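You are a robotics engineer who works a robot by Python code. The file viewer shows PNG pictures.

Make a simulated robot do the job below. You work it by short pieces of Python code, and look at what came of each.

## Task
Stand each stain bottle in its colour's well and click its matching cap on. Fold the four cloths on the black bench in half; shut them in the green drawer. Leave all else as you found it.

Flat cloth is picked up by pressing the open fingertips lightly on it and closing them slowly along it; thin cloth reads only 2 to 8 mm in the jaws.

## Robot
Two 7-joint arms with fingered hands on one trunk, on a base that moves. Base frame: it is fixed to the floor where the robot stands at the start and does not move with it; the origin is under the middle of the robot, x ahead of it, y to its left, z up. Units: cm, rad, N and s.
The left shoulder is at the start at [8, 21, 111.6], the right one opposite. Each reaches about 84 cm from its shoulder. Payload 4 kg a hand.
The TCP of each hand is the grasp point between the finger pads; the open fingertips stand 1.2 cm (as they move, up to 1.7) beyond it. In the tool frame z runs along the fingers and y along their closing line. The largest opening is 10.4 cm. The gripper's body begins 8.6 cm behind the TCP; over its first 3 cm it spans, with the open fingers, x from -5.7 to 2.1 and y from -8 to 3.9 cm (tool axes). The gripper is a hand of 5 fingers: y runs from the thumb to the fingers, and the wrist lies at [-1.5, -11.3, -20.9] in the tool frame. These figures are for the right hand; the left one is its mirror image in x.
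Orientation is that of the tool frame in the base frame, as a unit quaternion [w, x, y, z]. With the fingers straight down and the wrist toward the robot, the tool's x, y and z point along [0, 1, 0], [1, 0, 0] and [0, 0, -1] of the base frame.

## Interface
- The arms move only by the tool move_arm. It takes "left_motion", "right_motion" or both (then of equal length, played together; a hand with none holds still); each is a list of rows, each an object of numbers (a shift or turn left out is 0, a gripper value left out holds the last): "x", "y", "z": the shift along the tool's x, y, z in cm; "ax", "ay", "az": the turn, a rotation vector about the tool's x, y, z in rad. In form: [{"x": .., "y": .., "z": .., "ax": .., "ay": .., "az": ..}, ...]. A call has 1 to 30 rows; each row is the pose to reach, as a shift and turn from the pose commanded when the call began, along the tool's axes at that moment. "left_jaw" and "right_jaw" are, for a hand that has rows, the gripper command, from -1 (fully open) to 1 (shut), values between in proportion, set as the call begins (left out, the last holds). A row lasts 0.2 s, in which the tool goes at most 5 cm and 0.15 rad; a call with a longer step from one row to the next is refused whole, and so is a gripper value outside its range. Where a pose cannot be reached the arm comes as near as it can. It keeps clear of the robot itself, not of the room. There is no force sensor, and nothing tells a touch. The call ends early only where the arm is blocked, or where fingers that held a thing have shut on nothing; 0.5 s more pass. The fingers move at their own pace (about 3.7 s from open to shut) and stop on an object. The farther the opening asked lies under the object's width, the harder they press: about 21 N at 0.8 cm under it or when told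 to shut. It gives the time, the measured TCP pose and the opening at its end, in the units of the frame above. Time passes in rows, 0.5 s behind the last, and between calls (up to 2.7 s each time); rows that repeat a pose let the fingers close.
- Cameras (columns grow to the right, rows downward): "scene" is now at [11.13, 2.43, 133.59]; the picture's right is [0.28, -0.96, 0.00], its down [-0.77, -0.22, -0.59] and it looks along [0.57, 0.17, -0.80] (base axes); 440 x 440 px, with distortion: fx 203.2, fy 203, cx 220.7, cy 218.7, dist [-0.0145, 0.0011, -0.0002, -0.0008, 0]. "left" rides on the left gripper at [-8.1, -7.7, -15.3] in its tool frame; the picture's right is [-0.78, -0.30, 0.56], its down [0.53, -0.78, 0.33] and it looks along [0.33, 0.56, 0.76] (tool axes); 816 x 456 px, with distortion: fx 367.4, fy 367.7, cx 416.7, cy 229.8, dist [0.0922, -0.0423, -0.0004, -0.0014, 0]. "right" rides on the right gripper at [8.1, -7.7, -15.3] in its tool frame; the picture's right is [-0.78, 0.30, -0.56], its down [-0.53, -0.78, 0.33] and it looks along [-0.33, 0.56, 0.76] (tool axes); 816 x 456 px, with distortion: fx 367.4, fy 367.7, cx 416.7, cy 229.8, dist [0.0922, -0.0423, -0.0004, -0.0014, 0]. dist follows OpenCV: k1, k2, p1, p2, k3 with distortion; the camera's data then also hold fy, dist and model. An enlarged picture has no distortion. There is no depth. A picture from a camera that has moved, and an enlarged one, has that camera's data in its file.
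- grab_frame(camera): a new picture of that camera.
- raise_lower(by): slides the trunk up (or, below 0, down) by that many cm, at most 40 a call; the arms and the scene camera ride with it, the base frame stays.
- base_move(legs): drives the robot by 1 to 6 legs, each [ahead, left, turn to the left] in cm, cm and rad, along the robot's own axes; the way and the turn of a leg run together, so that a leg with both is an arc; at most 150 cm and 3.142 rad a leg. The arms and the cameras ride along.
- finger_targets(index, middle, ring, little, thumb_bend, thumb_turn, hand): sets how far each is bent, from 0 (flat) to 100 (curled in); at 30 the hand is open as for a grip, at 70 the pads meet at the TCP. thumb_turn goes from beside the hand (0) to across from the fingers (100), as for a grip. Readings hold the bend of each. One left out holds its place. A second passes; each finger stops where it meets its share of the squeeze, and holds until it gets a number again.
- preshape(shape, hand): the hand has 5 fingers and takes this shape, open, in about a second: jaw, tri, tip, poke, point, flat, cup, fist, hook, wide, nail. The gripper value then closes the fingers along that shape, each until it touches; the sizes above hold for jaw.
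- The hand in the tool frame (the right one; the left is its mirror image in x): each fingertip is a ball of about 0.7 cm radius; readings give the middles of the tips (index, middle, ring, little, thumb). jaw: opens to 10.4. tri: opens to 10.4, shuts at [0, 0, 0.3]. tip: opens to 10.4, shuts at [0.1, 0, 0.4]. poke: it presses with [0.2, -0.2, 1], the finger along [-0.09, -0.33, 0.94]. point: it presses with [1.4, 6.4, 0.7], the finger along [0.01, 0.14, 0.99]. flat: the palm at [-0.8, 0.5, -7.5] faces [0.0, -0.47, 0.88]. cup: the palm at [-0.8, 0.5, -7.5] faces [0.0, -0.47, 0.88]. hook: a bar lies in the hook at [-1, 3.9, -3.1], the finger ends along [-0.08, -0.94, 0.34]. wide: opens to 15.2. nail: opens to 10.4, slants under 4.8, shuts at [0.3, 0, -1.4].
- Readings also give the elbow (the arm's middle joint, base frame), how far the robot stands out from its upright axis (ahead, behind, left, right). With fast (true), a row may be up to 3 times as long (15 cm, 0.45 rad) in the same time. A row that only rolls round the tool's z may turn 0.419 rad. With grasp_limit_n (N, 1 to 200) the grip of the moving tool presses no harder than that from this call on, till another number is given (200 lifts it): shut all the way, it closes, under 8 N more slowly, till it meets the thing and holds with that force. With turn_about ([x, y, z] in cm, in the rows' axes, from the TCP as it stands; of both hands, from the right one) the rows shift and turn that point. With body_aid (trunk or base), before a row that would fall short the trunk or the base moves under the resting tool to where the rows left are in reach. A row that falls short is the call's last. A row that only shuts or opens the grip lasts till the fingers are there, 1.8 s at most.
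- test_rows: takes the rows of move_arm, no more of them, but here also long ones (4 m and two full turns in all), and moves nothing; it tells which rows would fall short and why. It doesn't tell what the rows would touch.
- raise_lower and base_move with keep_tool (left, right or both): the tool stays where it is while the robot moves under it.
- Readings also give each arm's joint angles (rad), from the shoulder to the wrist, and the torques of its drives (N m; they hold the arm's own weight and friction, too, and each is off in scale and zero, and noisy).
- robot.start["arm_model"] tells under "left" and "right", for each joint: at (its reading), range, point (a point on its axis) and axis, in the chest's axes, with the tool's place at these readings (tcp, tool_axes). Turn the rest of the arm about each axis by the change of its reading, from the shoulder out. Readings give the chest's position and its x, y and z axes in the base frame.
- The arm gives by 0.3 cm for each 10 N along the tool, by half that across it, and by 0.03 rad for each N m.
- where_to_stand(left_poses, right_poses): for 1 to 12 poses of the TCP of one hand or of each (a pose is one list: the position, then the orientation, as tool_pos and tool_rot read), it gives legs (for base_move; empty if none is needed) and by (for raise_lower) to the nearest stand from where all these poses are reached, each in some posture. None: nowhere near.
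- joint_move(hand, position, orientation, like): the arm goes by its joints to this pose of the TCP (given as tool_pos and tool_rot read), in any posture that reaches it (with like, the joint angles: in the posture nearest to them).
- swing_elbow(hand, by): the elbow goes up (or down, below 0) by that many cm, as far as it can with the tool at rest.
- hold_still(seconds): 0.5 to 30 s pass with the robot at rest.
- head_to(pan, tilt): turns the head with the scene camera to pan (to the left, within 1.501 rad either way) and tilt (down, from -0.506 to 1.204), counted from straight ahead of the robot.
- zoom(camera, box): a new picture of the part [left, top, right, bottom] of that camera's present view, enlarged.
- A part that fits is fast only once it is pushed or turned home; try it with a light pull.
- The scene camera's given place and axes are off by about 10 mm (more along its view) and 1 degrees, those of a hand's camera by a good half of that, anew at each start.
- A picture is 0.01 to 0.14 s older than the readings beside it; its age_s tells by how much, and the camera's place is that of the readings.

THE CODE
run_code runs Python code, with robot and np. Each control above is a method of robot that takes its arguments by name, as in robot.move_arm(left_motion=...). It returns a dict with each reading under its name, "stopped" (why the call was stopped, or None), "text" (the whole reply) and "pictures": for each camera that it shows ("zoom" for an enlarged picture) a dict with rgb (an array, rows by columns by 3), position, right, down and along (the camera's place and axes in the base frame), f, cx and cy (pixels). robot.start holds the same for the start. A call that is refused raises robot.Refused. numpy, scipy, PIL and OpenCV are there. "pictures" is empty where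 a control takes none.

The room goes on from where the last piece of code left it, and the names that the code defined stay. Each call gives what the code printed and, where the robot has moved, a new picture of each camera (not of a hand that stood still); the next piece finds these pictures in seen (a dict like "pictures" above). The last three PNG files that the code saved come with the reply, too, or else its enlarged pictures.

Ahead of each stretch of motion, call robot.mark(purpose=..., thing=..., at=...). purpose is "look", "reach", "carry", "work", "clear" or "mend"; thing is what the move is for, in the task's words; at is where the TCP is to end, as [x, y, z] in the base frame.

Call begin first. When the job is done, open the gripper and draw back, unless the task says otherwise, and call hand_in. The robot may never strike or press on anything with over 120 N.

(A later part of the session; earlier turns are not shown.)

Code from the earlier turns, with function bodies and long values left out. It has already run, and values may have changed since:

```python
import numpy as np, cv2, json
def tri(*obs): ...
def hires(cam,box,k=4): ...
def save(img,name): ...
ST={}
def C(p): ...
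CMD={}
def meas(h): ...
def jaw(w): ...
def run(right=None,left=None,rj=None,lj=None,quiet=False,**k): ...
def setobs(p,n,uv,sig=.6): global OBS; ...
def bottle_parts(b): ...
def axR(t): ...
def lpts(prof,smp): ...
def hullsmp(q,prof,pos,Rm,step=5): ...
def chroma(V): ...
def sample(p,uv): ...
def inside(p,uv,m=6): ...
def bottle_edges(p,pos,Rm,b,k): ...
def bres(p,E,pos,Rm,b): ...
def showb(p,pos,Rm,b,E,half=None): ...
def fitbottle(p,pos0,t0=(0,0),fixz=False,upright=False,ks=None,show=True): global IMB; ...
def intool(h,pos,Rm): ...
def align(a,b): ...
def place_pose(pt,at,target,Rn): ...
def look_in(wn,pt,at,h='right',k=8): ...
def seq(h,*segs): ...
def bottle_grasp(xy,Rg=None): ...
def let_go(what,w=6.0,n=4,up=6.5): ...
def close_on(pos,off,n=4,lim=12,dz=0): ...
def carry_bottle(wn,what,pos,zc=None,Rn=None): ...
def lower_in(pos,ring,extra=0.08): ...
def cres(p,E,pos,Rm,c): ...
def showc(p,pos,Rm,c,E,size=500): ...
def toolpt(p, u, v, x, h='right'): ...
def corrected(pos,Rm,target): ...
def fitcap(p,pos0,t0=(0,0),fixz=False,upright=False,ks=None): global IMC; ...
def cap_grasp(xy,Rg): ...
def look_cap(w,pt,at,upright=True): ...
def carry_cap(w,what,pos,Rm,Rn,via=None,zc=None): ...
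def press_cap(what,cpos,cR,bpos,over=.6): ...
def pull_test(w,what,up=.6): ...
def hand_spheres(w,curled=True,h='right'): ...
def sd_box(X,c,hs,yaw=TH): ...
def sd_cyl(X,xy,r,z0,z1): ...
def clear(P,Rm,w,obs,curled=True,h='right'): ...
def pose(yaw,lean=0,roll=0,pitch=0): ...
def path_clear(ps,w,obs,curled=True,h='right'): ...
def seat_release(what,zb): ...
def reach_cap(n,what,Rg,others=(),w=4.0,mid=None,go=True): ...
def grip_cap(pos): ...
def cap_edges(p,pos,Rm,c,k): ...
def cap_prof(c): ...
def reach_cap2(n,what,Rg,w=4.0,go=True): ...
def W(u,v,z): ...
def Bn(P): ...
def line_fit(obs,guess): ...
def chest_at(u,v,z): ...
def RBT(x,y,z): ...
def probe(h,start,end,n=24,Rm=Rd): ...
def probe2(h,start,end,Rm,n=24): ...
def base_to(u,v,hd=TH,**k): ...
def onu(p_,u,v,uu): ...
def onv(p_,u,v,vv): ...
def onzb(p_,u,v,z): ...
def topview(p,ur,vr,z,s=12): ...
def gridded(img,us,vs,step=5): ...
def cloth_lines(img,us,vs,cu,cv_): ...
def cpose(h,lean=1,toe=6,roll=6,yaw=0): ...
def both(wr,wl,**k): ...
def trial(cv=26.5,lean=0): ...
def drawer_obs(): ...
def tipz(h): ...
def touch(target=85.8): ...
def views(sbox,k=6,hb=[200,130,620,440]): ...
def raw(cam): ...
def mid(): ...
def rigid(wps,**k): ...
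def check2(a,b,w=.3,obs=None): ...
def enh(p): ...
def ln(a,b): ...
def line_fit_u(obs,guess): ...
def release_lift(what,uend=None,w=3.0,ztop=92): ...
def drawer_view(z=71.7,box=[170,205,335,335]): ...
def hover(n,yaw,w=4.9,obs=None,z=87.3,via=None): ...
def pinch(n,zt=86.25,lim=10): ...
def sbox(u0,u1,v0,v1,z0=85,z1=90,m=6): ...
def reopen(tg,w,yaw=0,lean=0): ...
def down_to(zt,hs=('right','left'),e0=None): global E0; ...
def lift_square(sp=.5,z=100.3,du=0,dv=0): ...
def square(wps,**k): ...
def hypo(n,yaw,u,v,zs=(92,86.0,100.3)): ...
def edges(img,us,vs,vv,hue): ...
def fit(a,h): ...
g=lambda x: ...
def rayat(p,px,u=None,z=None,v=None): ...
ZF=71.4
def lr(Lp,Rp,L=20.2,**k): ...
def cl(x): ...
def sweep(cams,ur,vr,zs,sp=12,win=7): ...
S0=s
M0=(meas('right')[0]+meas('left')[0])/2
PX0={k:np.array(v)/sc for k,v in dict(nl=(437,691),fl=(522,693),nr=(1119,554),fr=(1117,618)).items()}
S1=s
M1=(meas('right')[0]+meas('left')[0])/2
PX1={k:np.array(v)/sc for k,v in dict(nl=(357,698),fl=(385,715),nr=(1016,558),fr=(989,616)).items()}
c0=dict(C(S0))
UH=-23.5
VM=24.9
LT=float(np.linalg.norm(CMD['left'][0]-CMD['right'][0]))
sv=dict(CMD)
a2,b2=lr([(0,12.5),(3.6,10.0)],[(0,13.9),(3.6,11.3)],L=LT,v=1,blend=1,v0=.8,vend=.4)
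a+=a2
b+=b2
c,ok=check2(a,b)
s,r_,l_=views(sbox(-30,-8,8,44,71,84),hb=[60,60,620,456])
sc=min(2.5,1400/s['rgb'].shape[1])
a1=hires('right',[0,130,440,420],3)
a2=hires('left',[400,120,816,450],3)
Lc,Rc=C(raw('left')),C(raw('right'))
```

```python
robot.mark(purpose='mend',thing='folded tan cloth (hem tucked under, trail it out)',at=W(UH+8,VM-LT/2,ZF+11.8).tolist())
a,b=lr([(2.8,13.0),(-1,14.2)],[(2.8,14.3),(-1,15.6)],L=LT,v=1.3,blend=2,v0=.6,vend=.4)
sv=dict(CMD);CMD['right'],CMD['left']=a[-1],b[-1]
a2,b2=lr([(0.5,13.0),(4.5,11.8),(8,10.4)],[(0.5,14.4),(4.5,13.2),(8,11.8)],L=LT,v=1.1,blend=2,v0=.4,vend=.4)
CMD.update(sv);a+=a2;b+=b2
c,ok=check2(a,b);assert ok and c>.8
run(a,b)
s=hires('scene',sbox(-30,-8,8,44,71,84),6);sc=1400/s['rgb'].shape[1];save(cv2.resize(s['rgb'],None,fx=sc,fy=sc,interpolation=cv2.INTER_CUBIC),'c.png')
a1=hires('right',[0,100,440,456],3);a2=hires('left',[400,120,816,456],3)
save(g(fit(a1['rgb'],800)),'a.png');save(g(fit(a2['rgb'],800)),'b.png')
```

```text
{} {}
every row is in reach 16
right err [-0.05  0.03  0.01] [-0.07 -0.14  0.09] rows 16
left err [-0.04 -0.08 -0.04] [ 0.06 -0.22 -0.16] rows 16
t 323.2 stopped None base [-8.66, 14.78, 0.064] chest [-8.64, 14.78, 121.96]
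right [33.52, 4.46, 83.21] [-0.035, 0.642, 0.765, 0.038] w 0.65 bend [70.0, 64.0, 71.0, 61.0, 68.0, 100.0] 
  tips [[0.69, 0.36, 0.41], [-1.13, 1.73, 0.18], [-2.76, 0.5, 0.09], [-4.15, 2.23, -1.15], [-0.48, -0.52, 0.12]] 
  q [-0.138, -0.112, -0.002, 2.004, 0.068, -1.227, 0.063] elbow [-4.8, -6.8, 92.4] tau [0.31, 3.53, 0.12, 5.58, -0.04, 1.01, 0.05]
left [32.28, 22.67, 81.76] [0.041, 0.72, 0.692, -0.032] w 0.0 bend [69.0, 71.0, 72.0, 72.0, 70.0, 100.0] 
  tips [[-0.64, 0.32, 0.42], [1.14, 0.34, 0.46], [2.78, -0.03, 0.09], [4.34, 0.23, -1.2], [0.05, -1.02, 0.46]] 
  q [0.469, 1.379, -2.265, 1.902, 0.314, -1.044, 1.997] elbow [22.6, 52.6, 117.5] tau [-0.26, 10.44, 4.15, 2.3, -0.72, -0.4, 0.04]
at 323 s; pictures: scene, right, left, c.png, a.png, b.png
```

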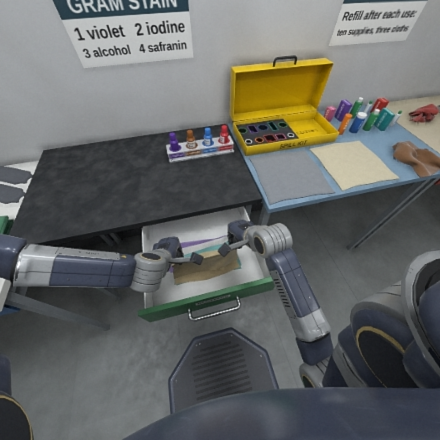

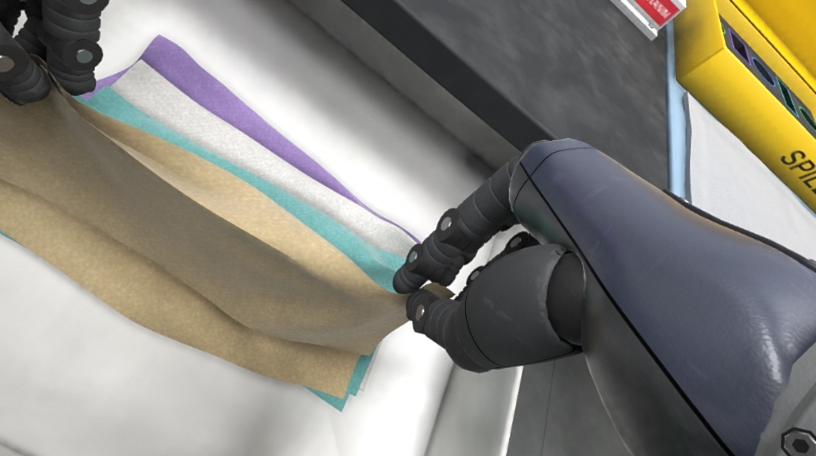

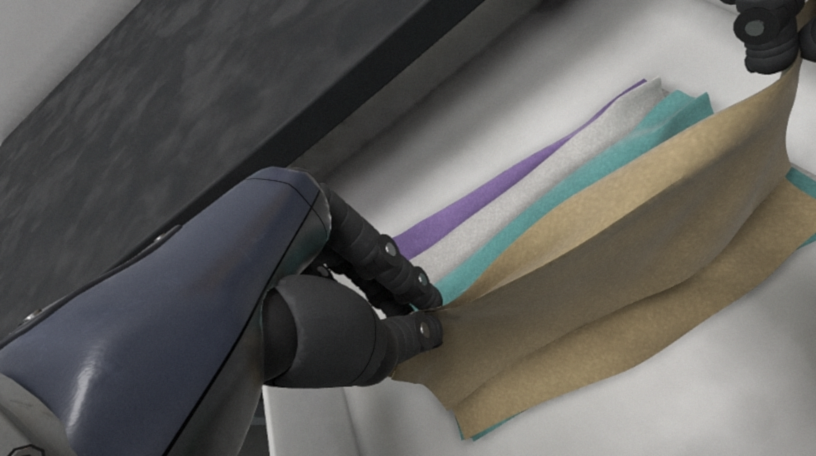

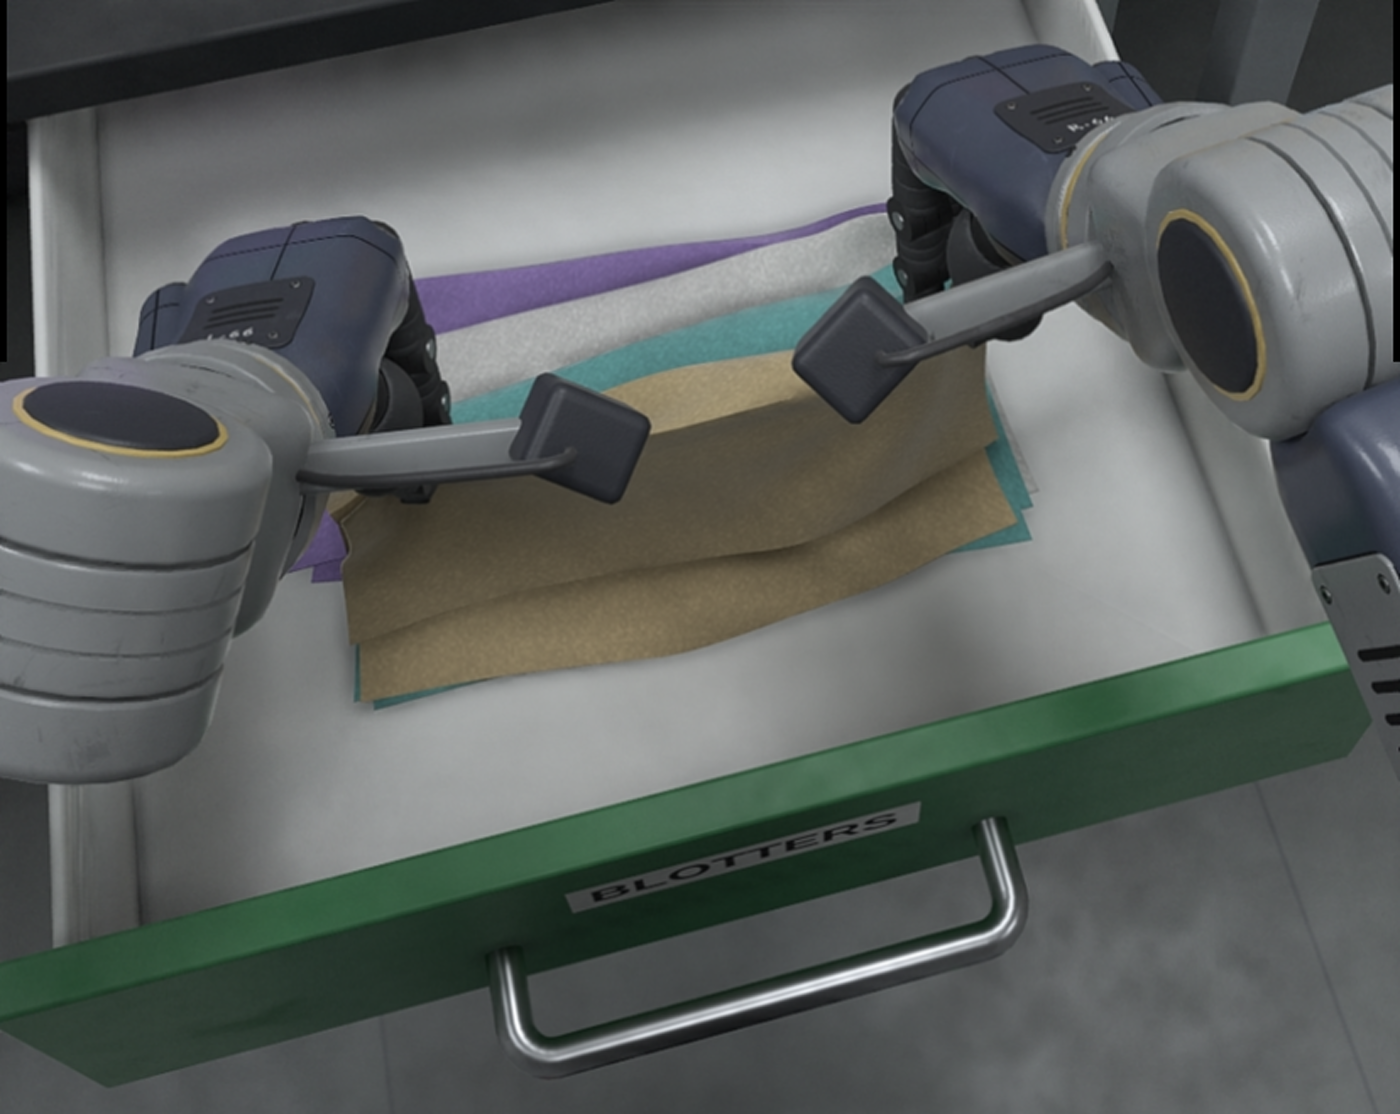

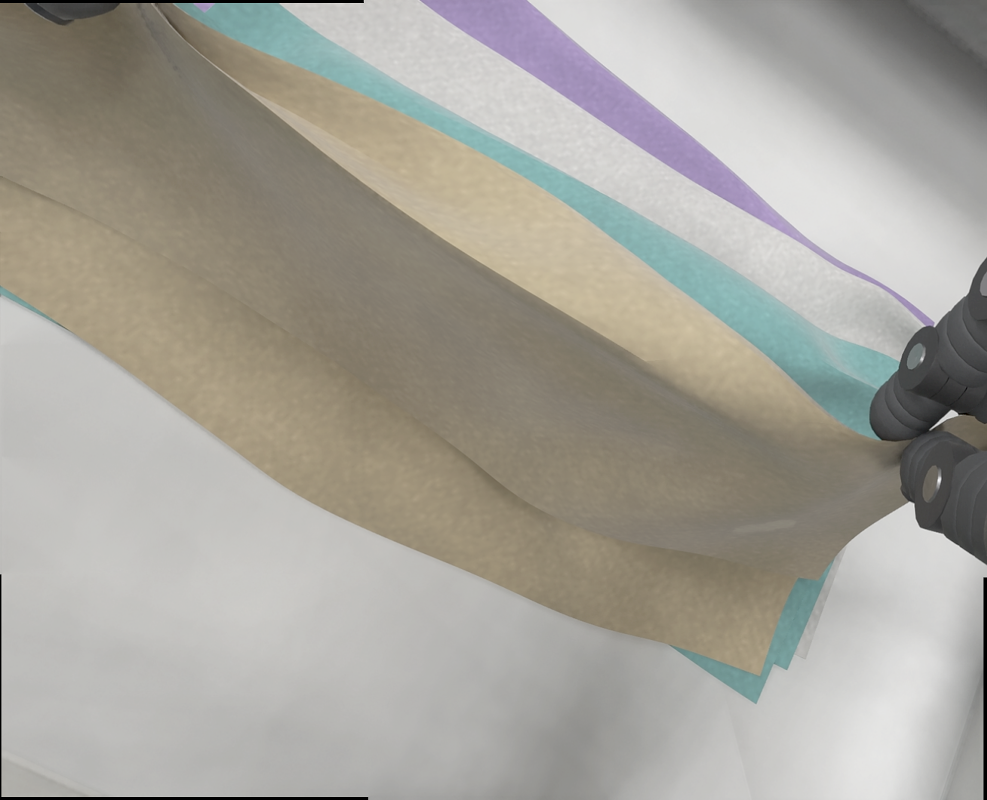

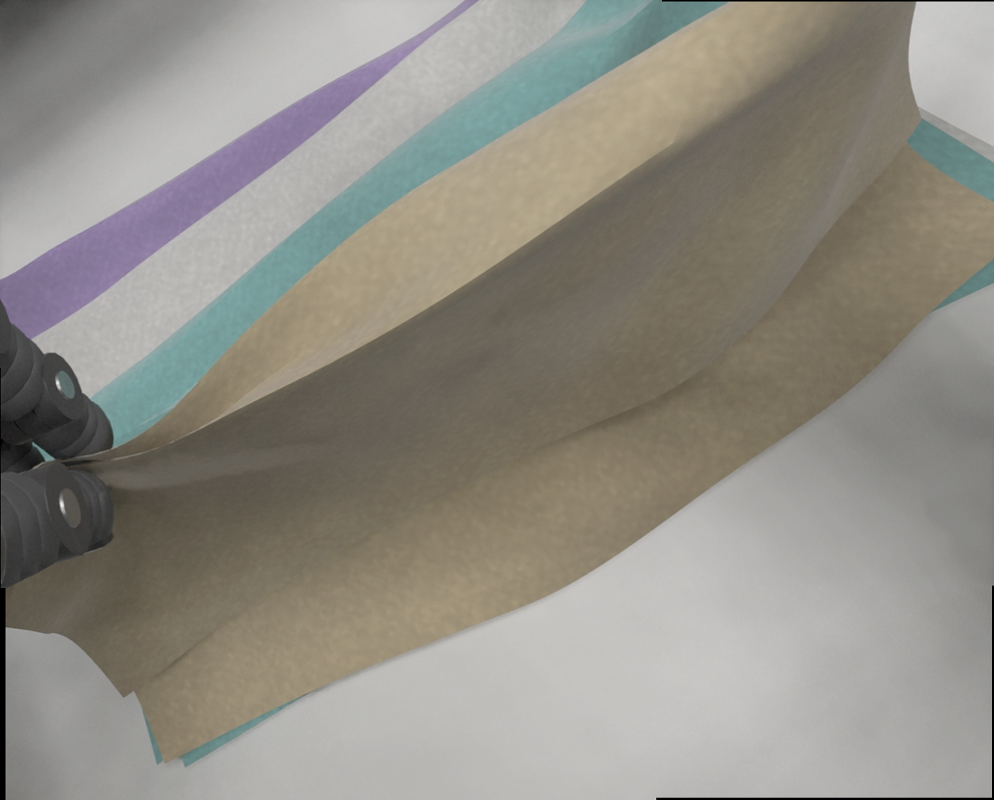

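```python
K1=800/a1['rgb'].shape[0];K2=800/a2['rgb'].shape[0]
for nm,o in dict(fl=[(C(s),363/sc,701/sc),(C(a2),165/K2,763/K2)],nl=[(C(s),352/sc,645/sc),(C(a2),124/K2,697/K2)],fr=[(C(s),1017/sc,523/sc),(C(a1),760/K1,675/K1)],nr=[(C(s),998/sc,441/sc),(C(a1),820/K1,579/K1),(C(a2),921/K2,120/K2)]).items():
    P,e=tri(*o);print(nm,Bn(P),e)
print(Bn(meas('left')[0]),Bn(meas('right')[0]))
```

```text
fl [-20.28  37.93  72.24] [0.05 0.05]
nl [-18.52  37.95  73.08] [0.04 0.04]
fr [-19.47  13.64  71.91] [0.03 0.03]
nr [-16.27  13.41  72.31] [0.1  0.09 0.02]
[-15.55  34.    81.76] [-15.55  15.75  83.21]
at 323 s; pictures: none, as the robot has not moved
```

```python
robot.mark(purpose='carry',thing='folded tan cloth',at=W(UH+15,VM-LT/2,ZF+4.6).tolist())
a,b=lr([(7.2,10.9),(4.8,10.8)],[(7.2,12.7),(4.5,12.6)],L=LT,v=1.0,blend=1,v0=.5,vend=.3)
sv=dict(CMD);CMD['right'],CMD['left']=a[-1],b[-1]
a2,b2=lr([(5.7,9.75),(9.0,8.6)],[(5.4,11.5),(10,10.1)],L=LT,v=1.0,blend=1,v0=.4,vend=.4)
CMD.update(sv);a+=a2;b+=b2
c,ok=check2(a,b);assert ok and c>.8
run(a,b)
def look3():
    global s,a1,a2,sc,K1,K2
    s=hires('scene',sbox(-30,-4,8,44,71,84),6);sc=1400/s['rgb'].shape[1];save(cv2.resize(s['rgb'],None,fx=sc,fy=sc,interpolation=cv2.INTER_CUBIC),'c.png')
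    a1=hires('right',[0,100,440,456],3);a2=hires('left',[400,120,816,456],3);K1=800/a1['rgb'].shape[0];K2=800/a2['rgb'].shape[0]
    save(g(fit(a1['rgb'],800)),'a.png');save(g(fit(a2['rgb'],800)),'b.png')
look3()
```

```text
{} {}
every row is in reach 12
right err [-0.06  0.03  0.01] [-0.06 -0.31  0.08] rows 12
left err [-0.02 -0.06 -0.02] [ 0.06 -0.22 -0.16] rows 12
t 326.2 stopped None base [-8.66, 14.78, 0.064] chest [-8.62, 14.79, 121.94]
right [35.5, 4.61, 81.51] [-0.034, 0.642, 0.765, 0.039] w 0.65 bend [70.0, 64.0, 71.0, 61.0, 68.0, 100.0] 
  tips [[0.69, 0.36, 0.41], [-1.13, 1.73, 0.18], [-2.76, 0.5, 0.09], [-4.15, 2.23, -1.15], [-0.48, -0.52, 0.12]] 
  q [-0.133, -0.065, 0.002, 1.906, 0.075, -1.175, 0.049] elbow [-3.4, -6.5, 92.1] tau [0.74, 4.33, 0.36, 5.12, 0.04, 1.02, -0.02]
left [33.3, 22.74, 79.98] [0.041, 0.72, 0.692, -0.032] w 0.0 bend [69.0, 71.0, 72.0, 72.0, 70.0, 100.0] 
  tips [[-0.64, 0.32, 0.42], [1.14, 0.34, 0.46], [2.78, -0.03, 0.09], [4.34, 0.23, -1.2], [0.05, -1.02, 0.46]] 
  q [0.457, 1.347, -2.283, 1.831, 0.29, -1.0, 1.997] elbow [22.6, 52.2, 116.6] tau [0.39, 11.45, 4.1, 2.34, -0.69, -0.32, 0.0]
at 327 s; pictures: scene, right, left, c.png, a.png, b.png
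```

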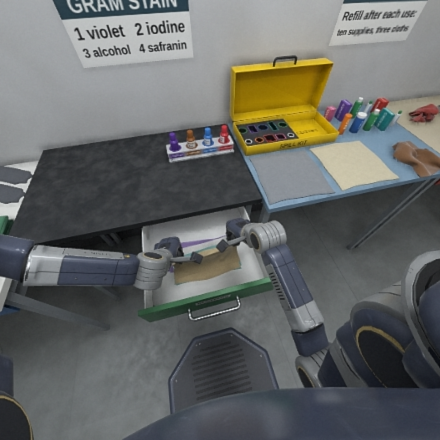

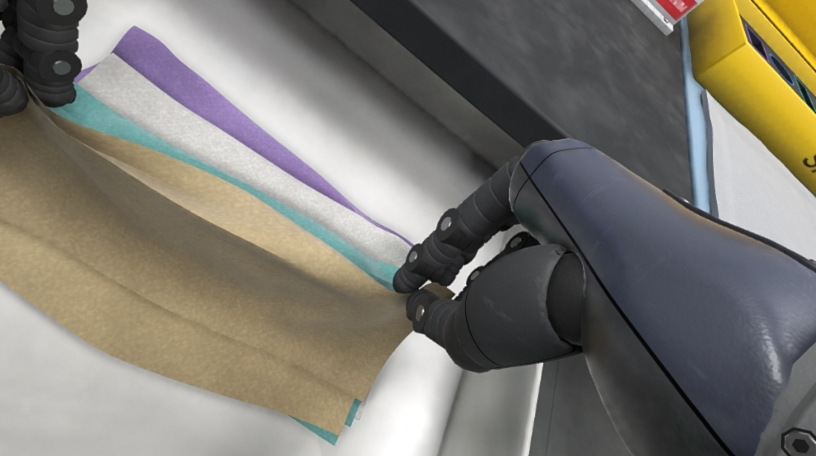

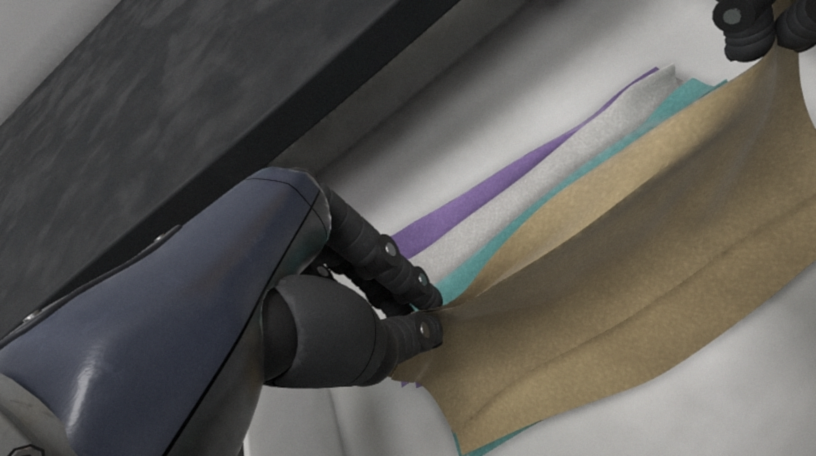

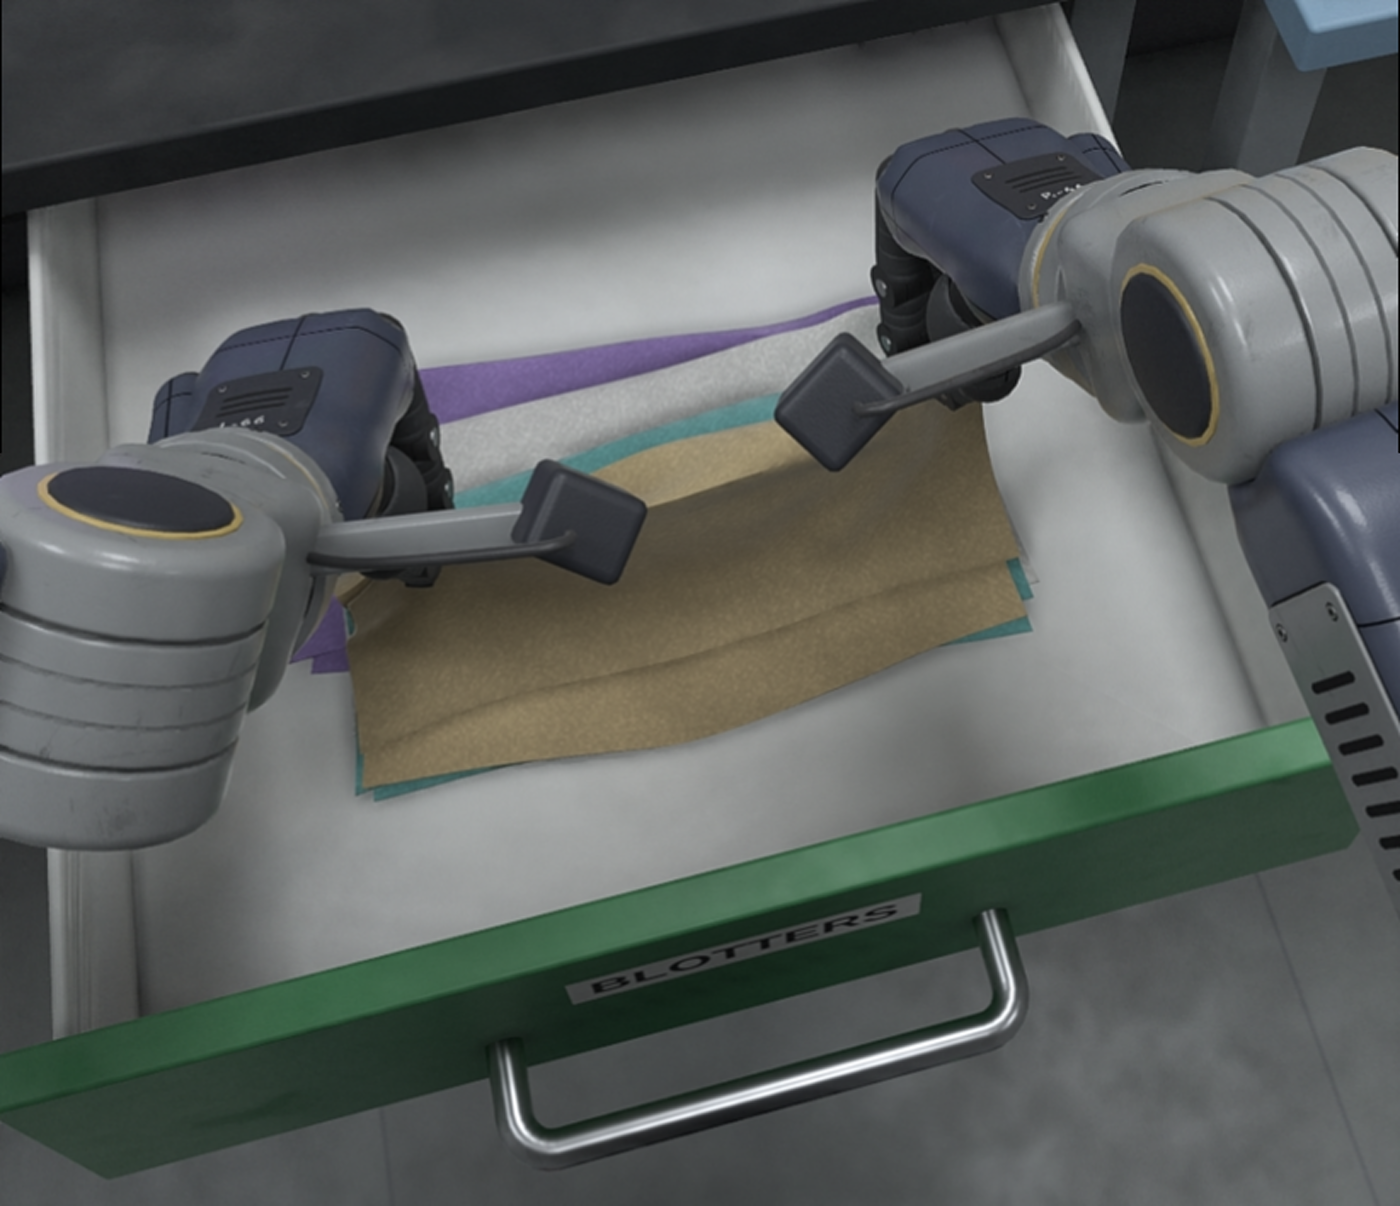

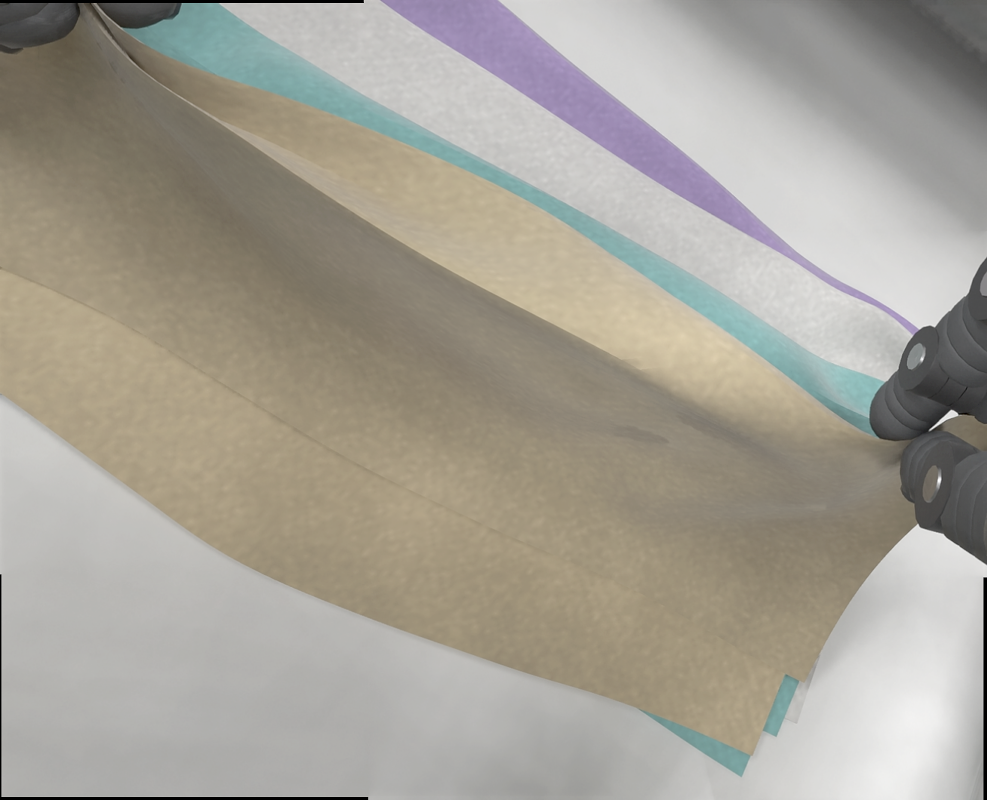

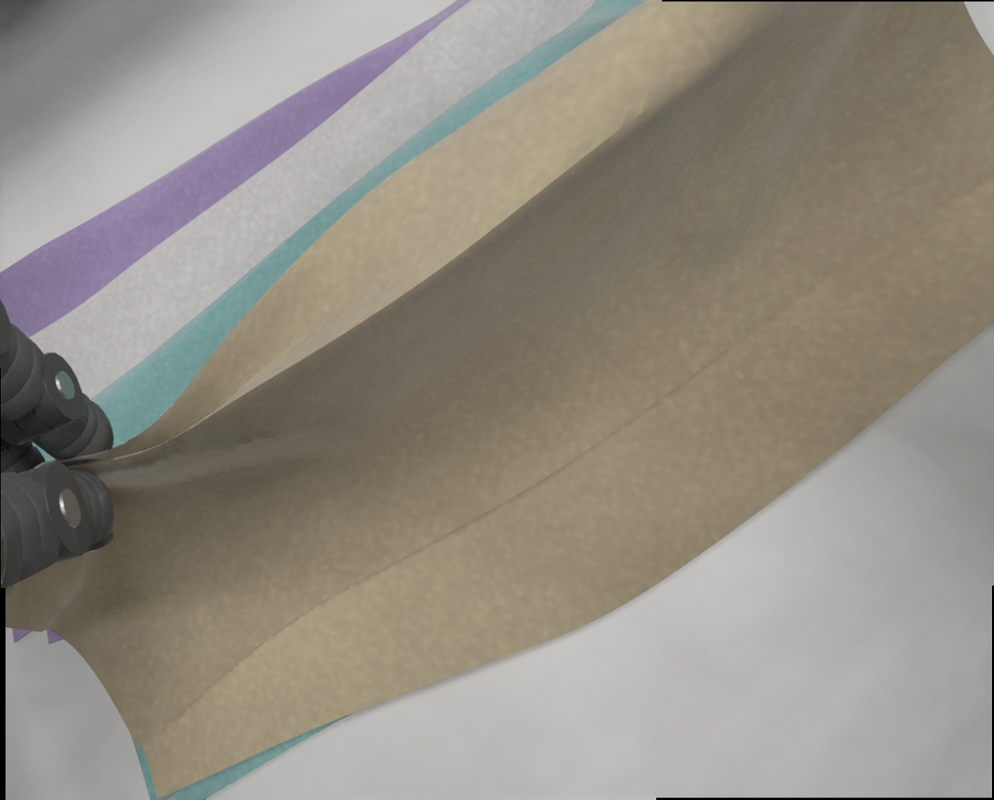

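```python
a,b=lr([(11.3,6.7),(12.8,4.6)],[(13.4,7.6),(15.5,4.5)],L=LT,v=1.0,blend=1.5,v0=.5,vend=.4)
c,ok=check2(a,b);assert ok and c>.8
run(a,b)
look3()
```

```text
{} {}
every row is in reach 9
right err [-0.08  0.03  0.07] [-0.06 -0.31  0.08] rows 9
left err [-0.03 -0.08  0.03] [ 0.06 -0.22 -0.16] rows 9
t 328.8 stopped None base [-8.66, 14.78, 0.064] chest [-8.61, 14.8, 121.95]
right [40.97, 5.04, 75.97] [-0.034, 0.642, 0.765, 0.039] w 0.65 bend [70.0, 64.0, 71.0, 61.0, 68.0, 100.0] 
  tips [[0.69, 0.36, 0.41], [-1.13, 1.73, 0.18], [-2.76, 0.5, 0.09], [-4.15, 2.23, -1.15], [-0.48, -0.52, 0.12]] 
  q [-0.12, 0.073, 0.012, 1.587, 0.098, -0.995, 0.007] elbow [0.6, -5.6, 91.9] tau [1.05, 5.89, 0.73, 5.36, 0.14, 0.98, -0.05]
left [37.08, 22.92, 76.03] [0.041, 0.72, 0.692, -0.032] w 0.0 bend [69.0, 71.0, 72.0, 72.0, 70.0, 100.0] 
  tips [[-0.64, 0.32, 0.42], [1.14, 0.34, 0.46], [2.78, -0.03, 0.09], [4.34, 0.23, -1.2], [0.05, -1.02, 0.46]] 
  q [0.431, 1.26, -2.276, 1.614, 0.278, -0.867, 1.939] elbow [22.5, 51.3, 114.0] tau [0.5, 11.09, 3.76, 1.54, -0.63, -0.14, 0.05]
at 329 s; pictures: scene, right, left, c.png, a.png, b.png
```

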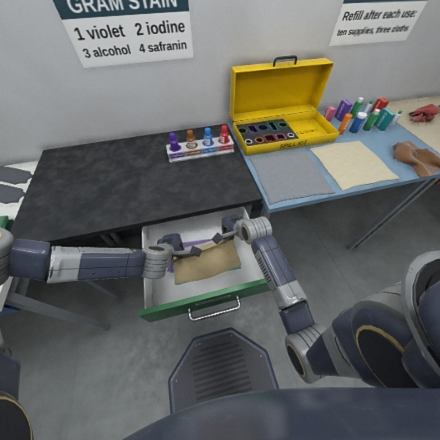

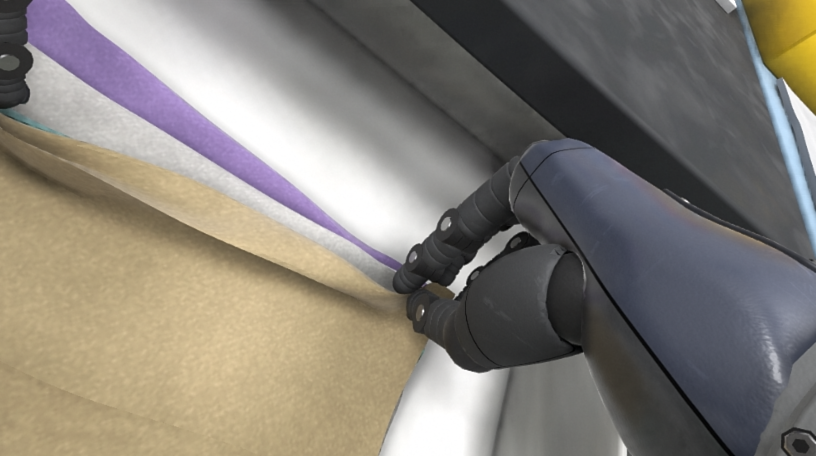

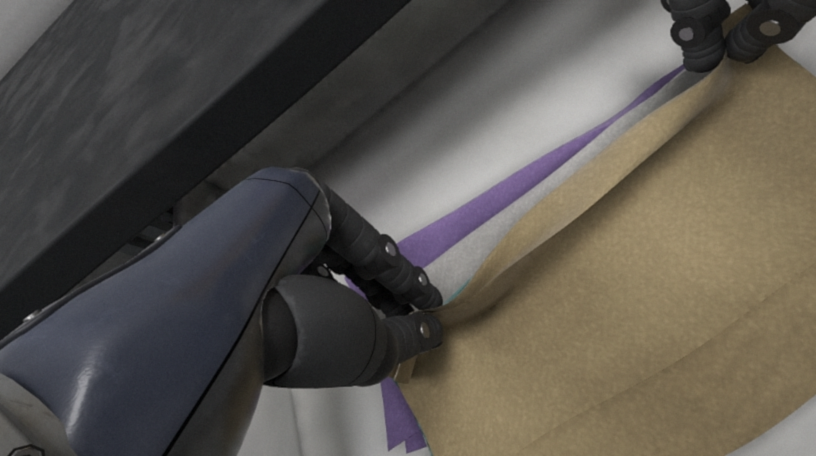

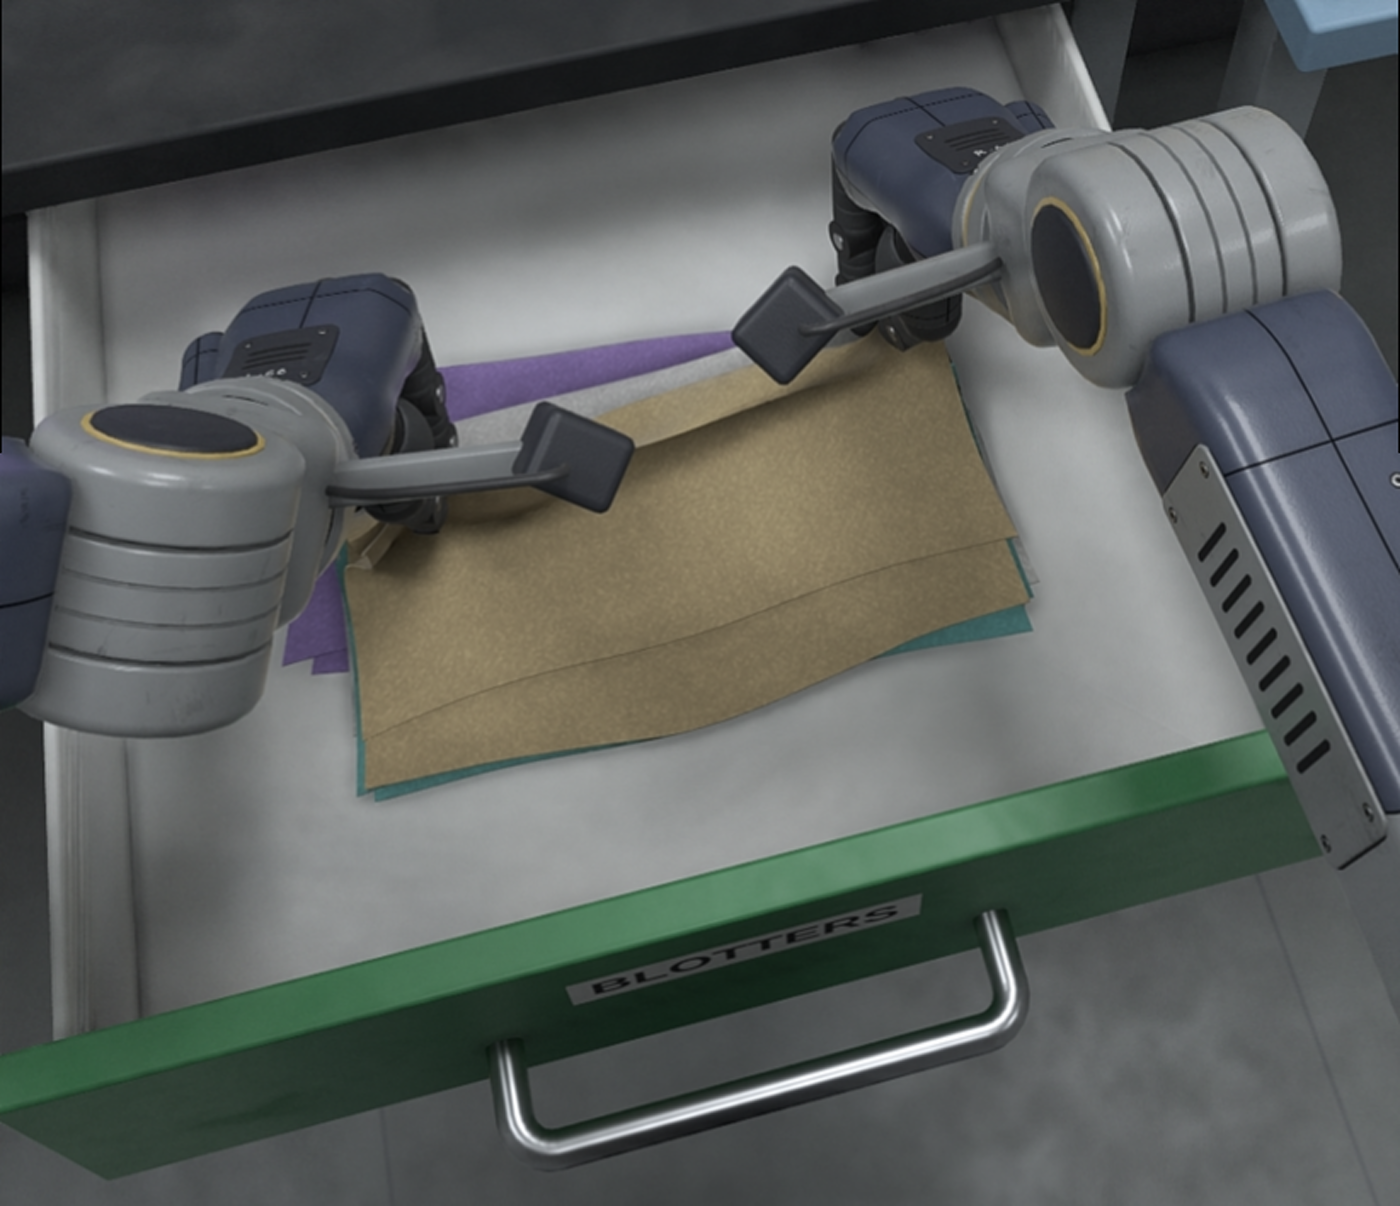

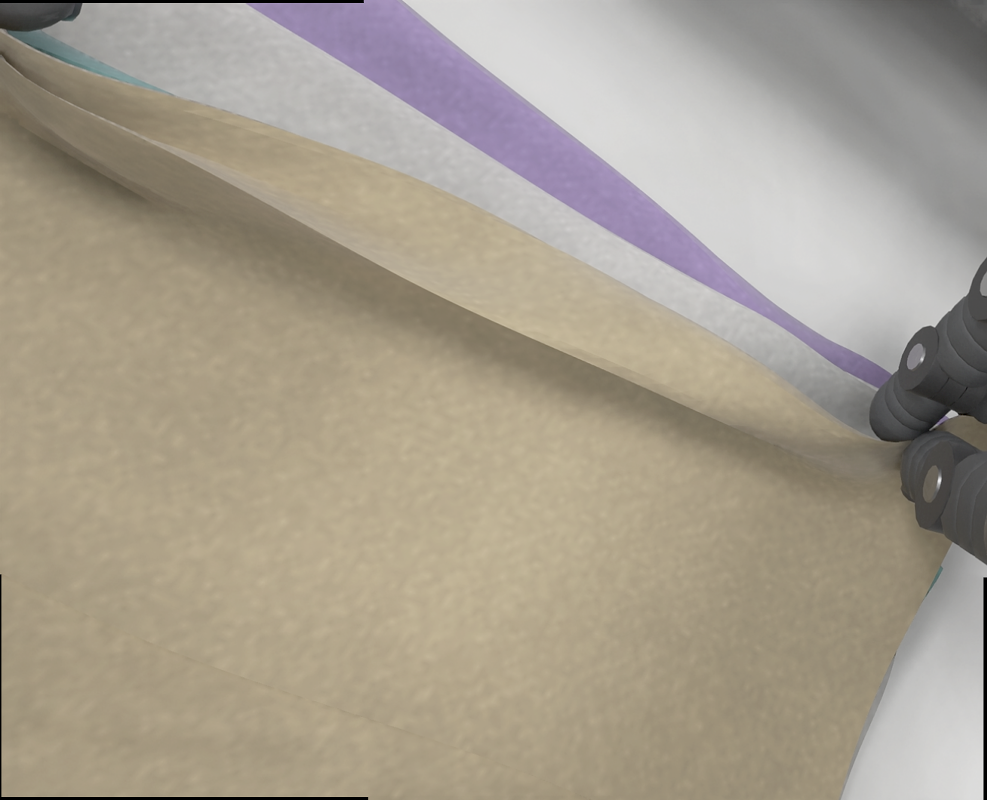

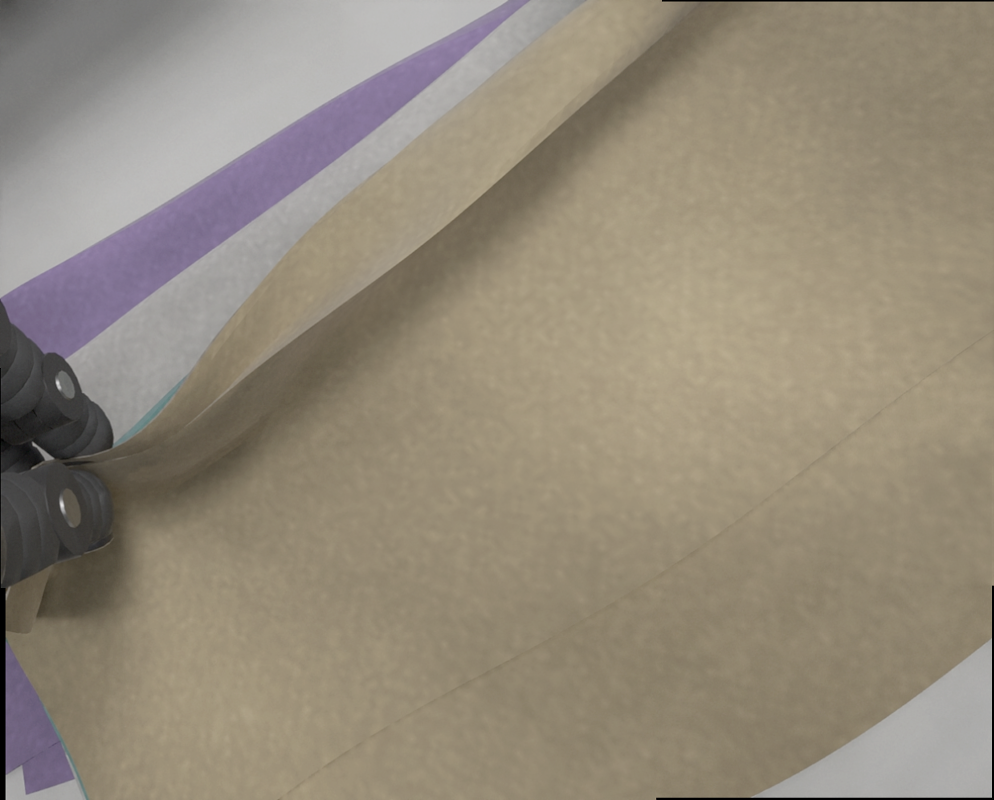

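```python
pr,pl=Bn(CMD['right'][0]),Bn(CMD['left'][0]);RR,RL=cpose('right',0),cpose('left',0)
robot.mark(purpose='clear',thing='folded tan cloth',at=W(-14,pr[1],88).tolist())
def mk(p,R_,d):return [(W(p[0]+d*t,p[1],p[2]+.3*t),R_) for t in(0,.12,.3,.5,.7,.87,1)]
a,b=mk(pr,RR,1.7),mk(pl,RL,2.6)
sv=dict(CMD);CMD['right'],CMD['left']=a[-1],b[-1]
a2_,b2_=both([(W(pr[0]+1.5,pr[1],80.5),RR),(W(-10,pr[1]-.5,85),RR),(W(-15,pr[1]-1.5,88),RR)],[(W(pl[0]+2.8,pl[1],80.5),RL),(W(-9,pl[1]+2,86),RL),(W(-11,pl[1]+9,92),RL)],v=2.6,blend=3,acc=.5,v0=.5,vend=1)
CMD.update(sv);a+=a2_;b+=b2_
c,ok=check2(a,b,3.0);assert ok and c>.4
run(a,b,rj=jaw(3),lj=jaw(3))
s=drawer_view(z=73,box=sbox(-30,10,3,49,71,80))
a1=hires('right',[0,60,440,456],3);a2=hires('left',[400,60,816,456],3);save(np.hstack([fit(a2['rgb'],700),fit(a1['rgb'],700)]),'b.png')
```

```text
{'bench': 0.8} {'bench': 2.3}
every row is in reach 18
right err [-0.14  0.   -0.05] [-0.06 -0.31  0.08] rows 18
left err [-0.12 -0.07 -0.03] [-0.02 -0.14 -0.16] rows 18
t 335.1 stopped None base [-8.66, 14.78, 0.064] chest [-8.7, 14.8, 121.95]
right [34.02, 3.04, 87.95] [-0.034, 0.642, 0.765, 0.039] w 3.07 bend [58.0, 59.0, 58.0, 59.0, 58.0, 100.0] 
  tips [[0.61, 2.2, 0.43], [-1.12, 2.22, 0.39], [-2.76, 2.32, 0.03], [-4.18, 2.42, -1.21], [0.15, -2.25, 0.27]] 
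  q [-0.099, -0.012, 0.026, 2.098, 0.105, -1.422, 0.019] elbow [-1.9, -6.0, 92.0] tau [-0.04, 4.46, 0.13, 4.56, 0.09, 1.03, -0.02]
left [36.08, 31.89, 91.97] [0.041, 0.72, 0.692, -0.033] w 3.12 bend [58.0, 58.0, 59.0, 59.0, 58.0, 100.0] 
  tips [[-0.51, 2.22, 0.45], [1.03, 2.19, 0.42], [2.74, 2.24, 0.02], [4.38, 2.34, -1.17], [-0.03, -2.29, 0.32]] 
  q [0.991, 0.571, -1.328, 2.03, 0.394, -1.459, 0.525] elbow [3.9, 50.9, 96.5] tau [-0.39, 7.32, 2.97, 4.69, -0.21, 0.75, 0.03]
at 335 s; pictures: scene, right, left, a.png, b.png
```

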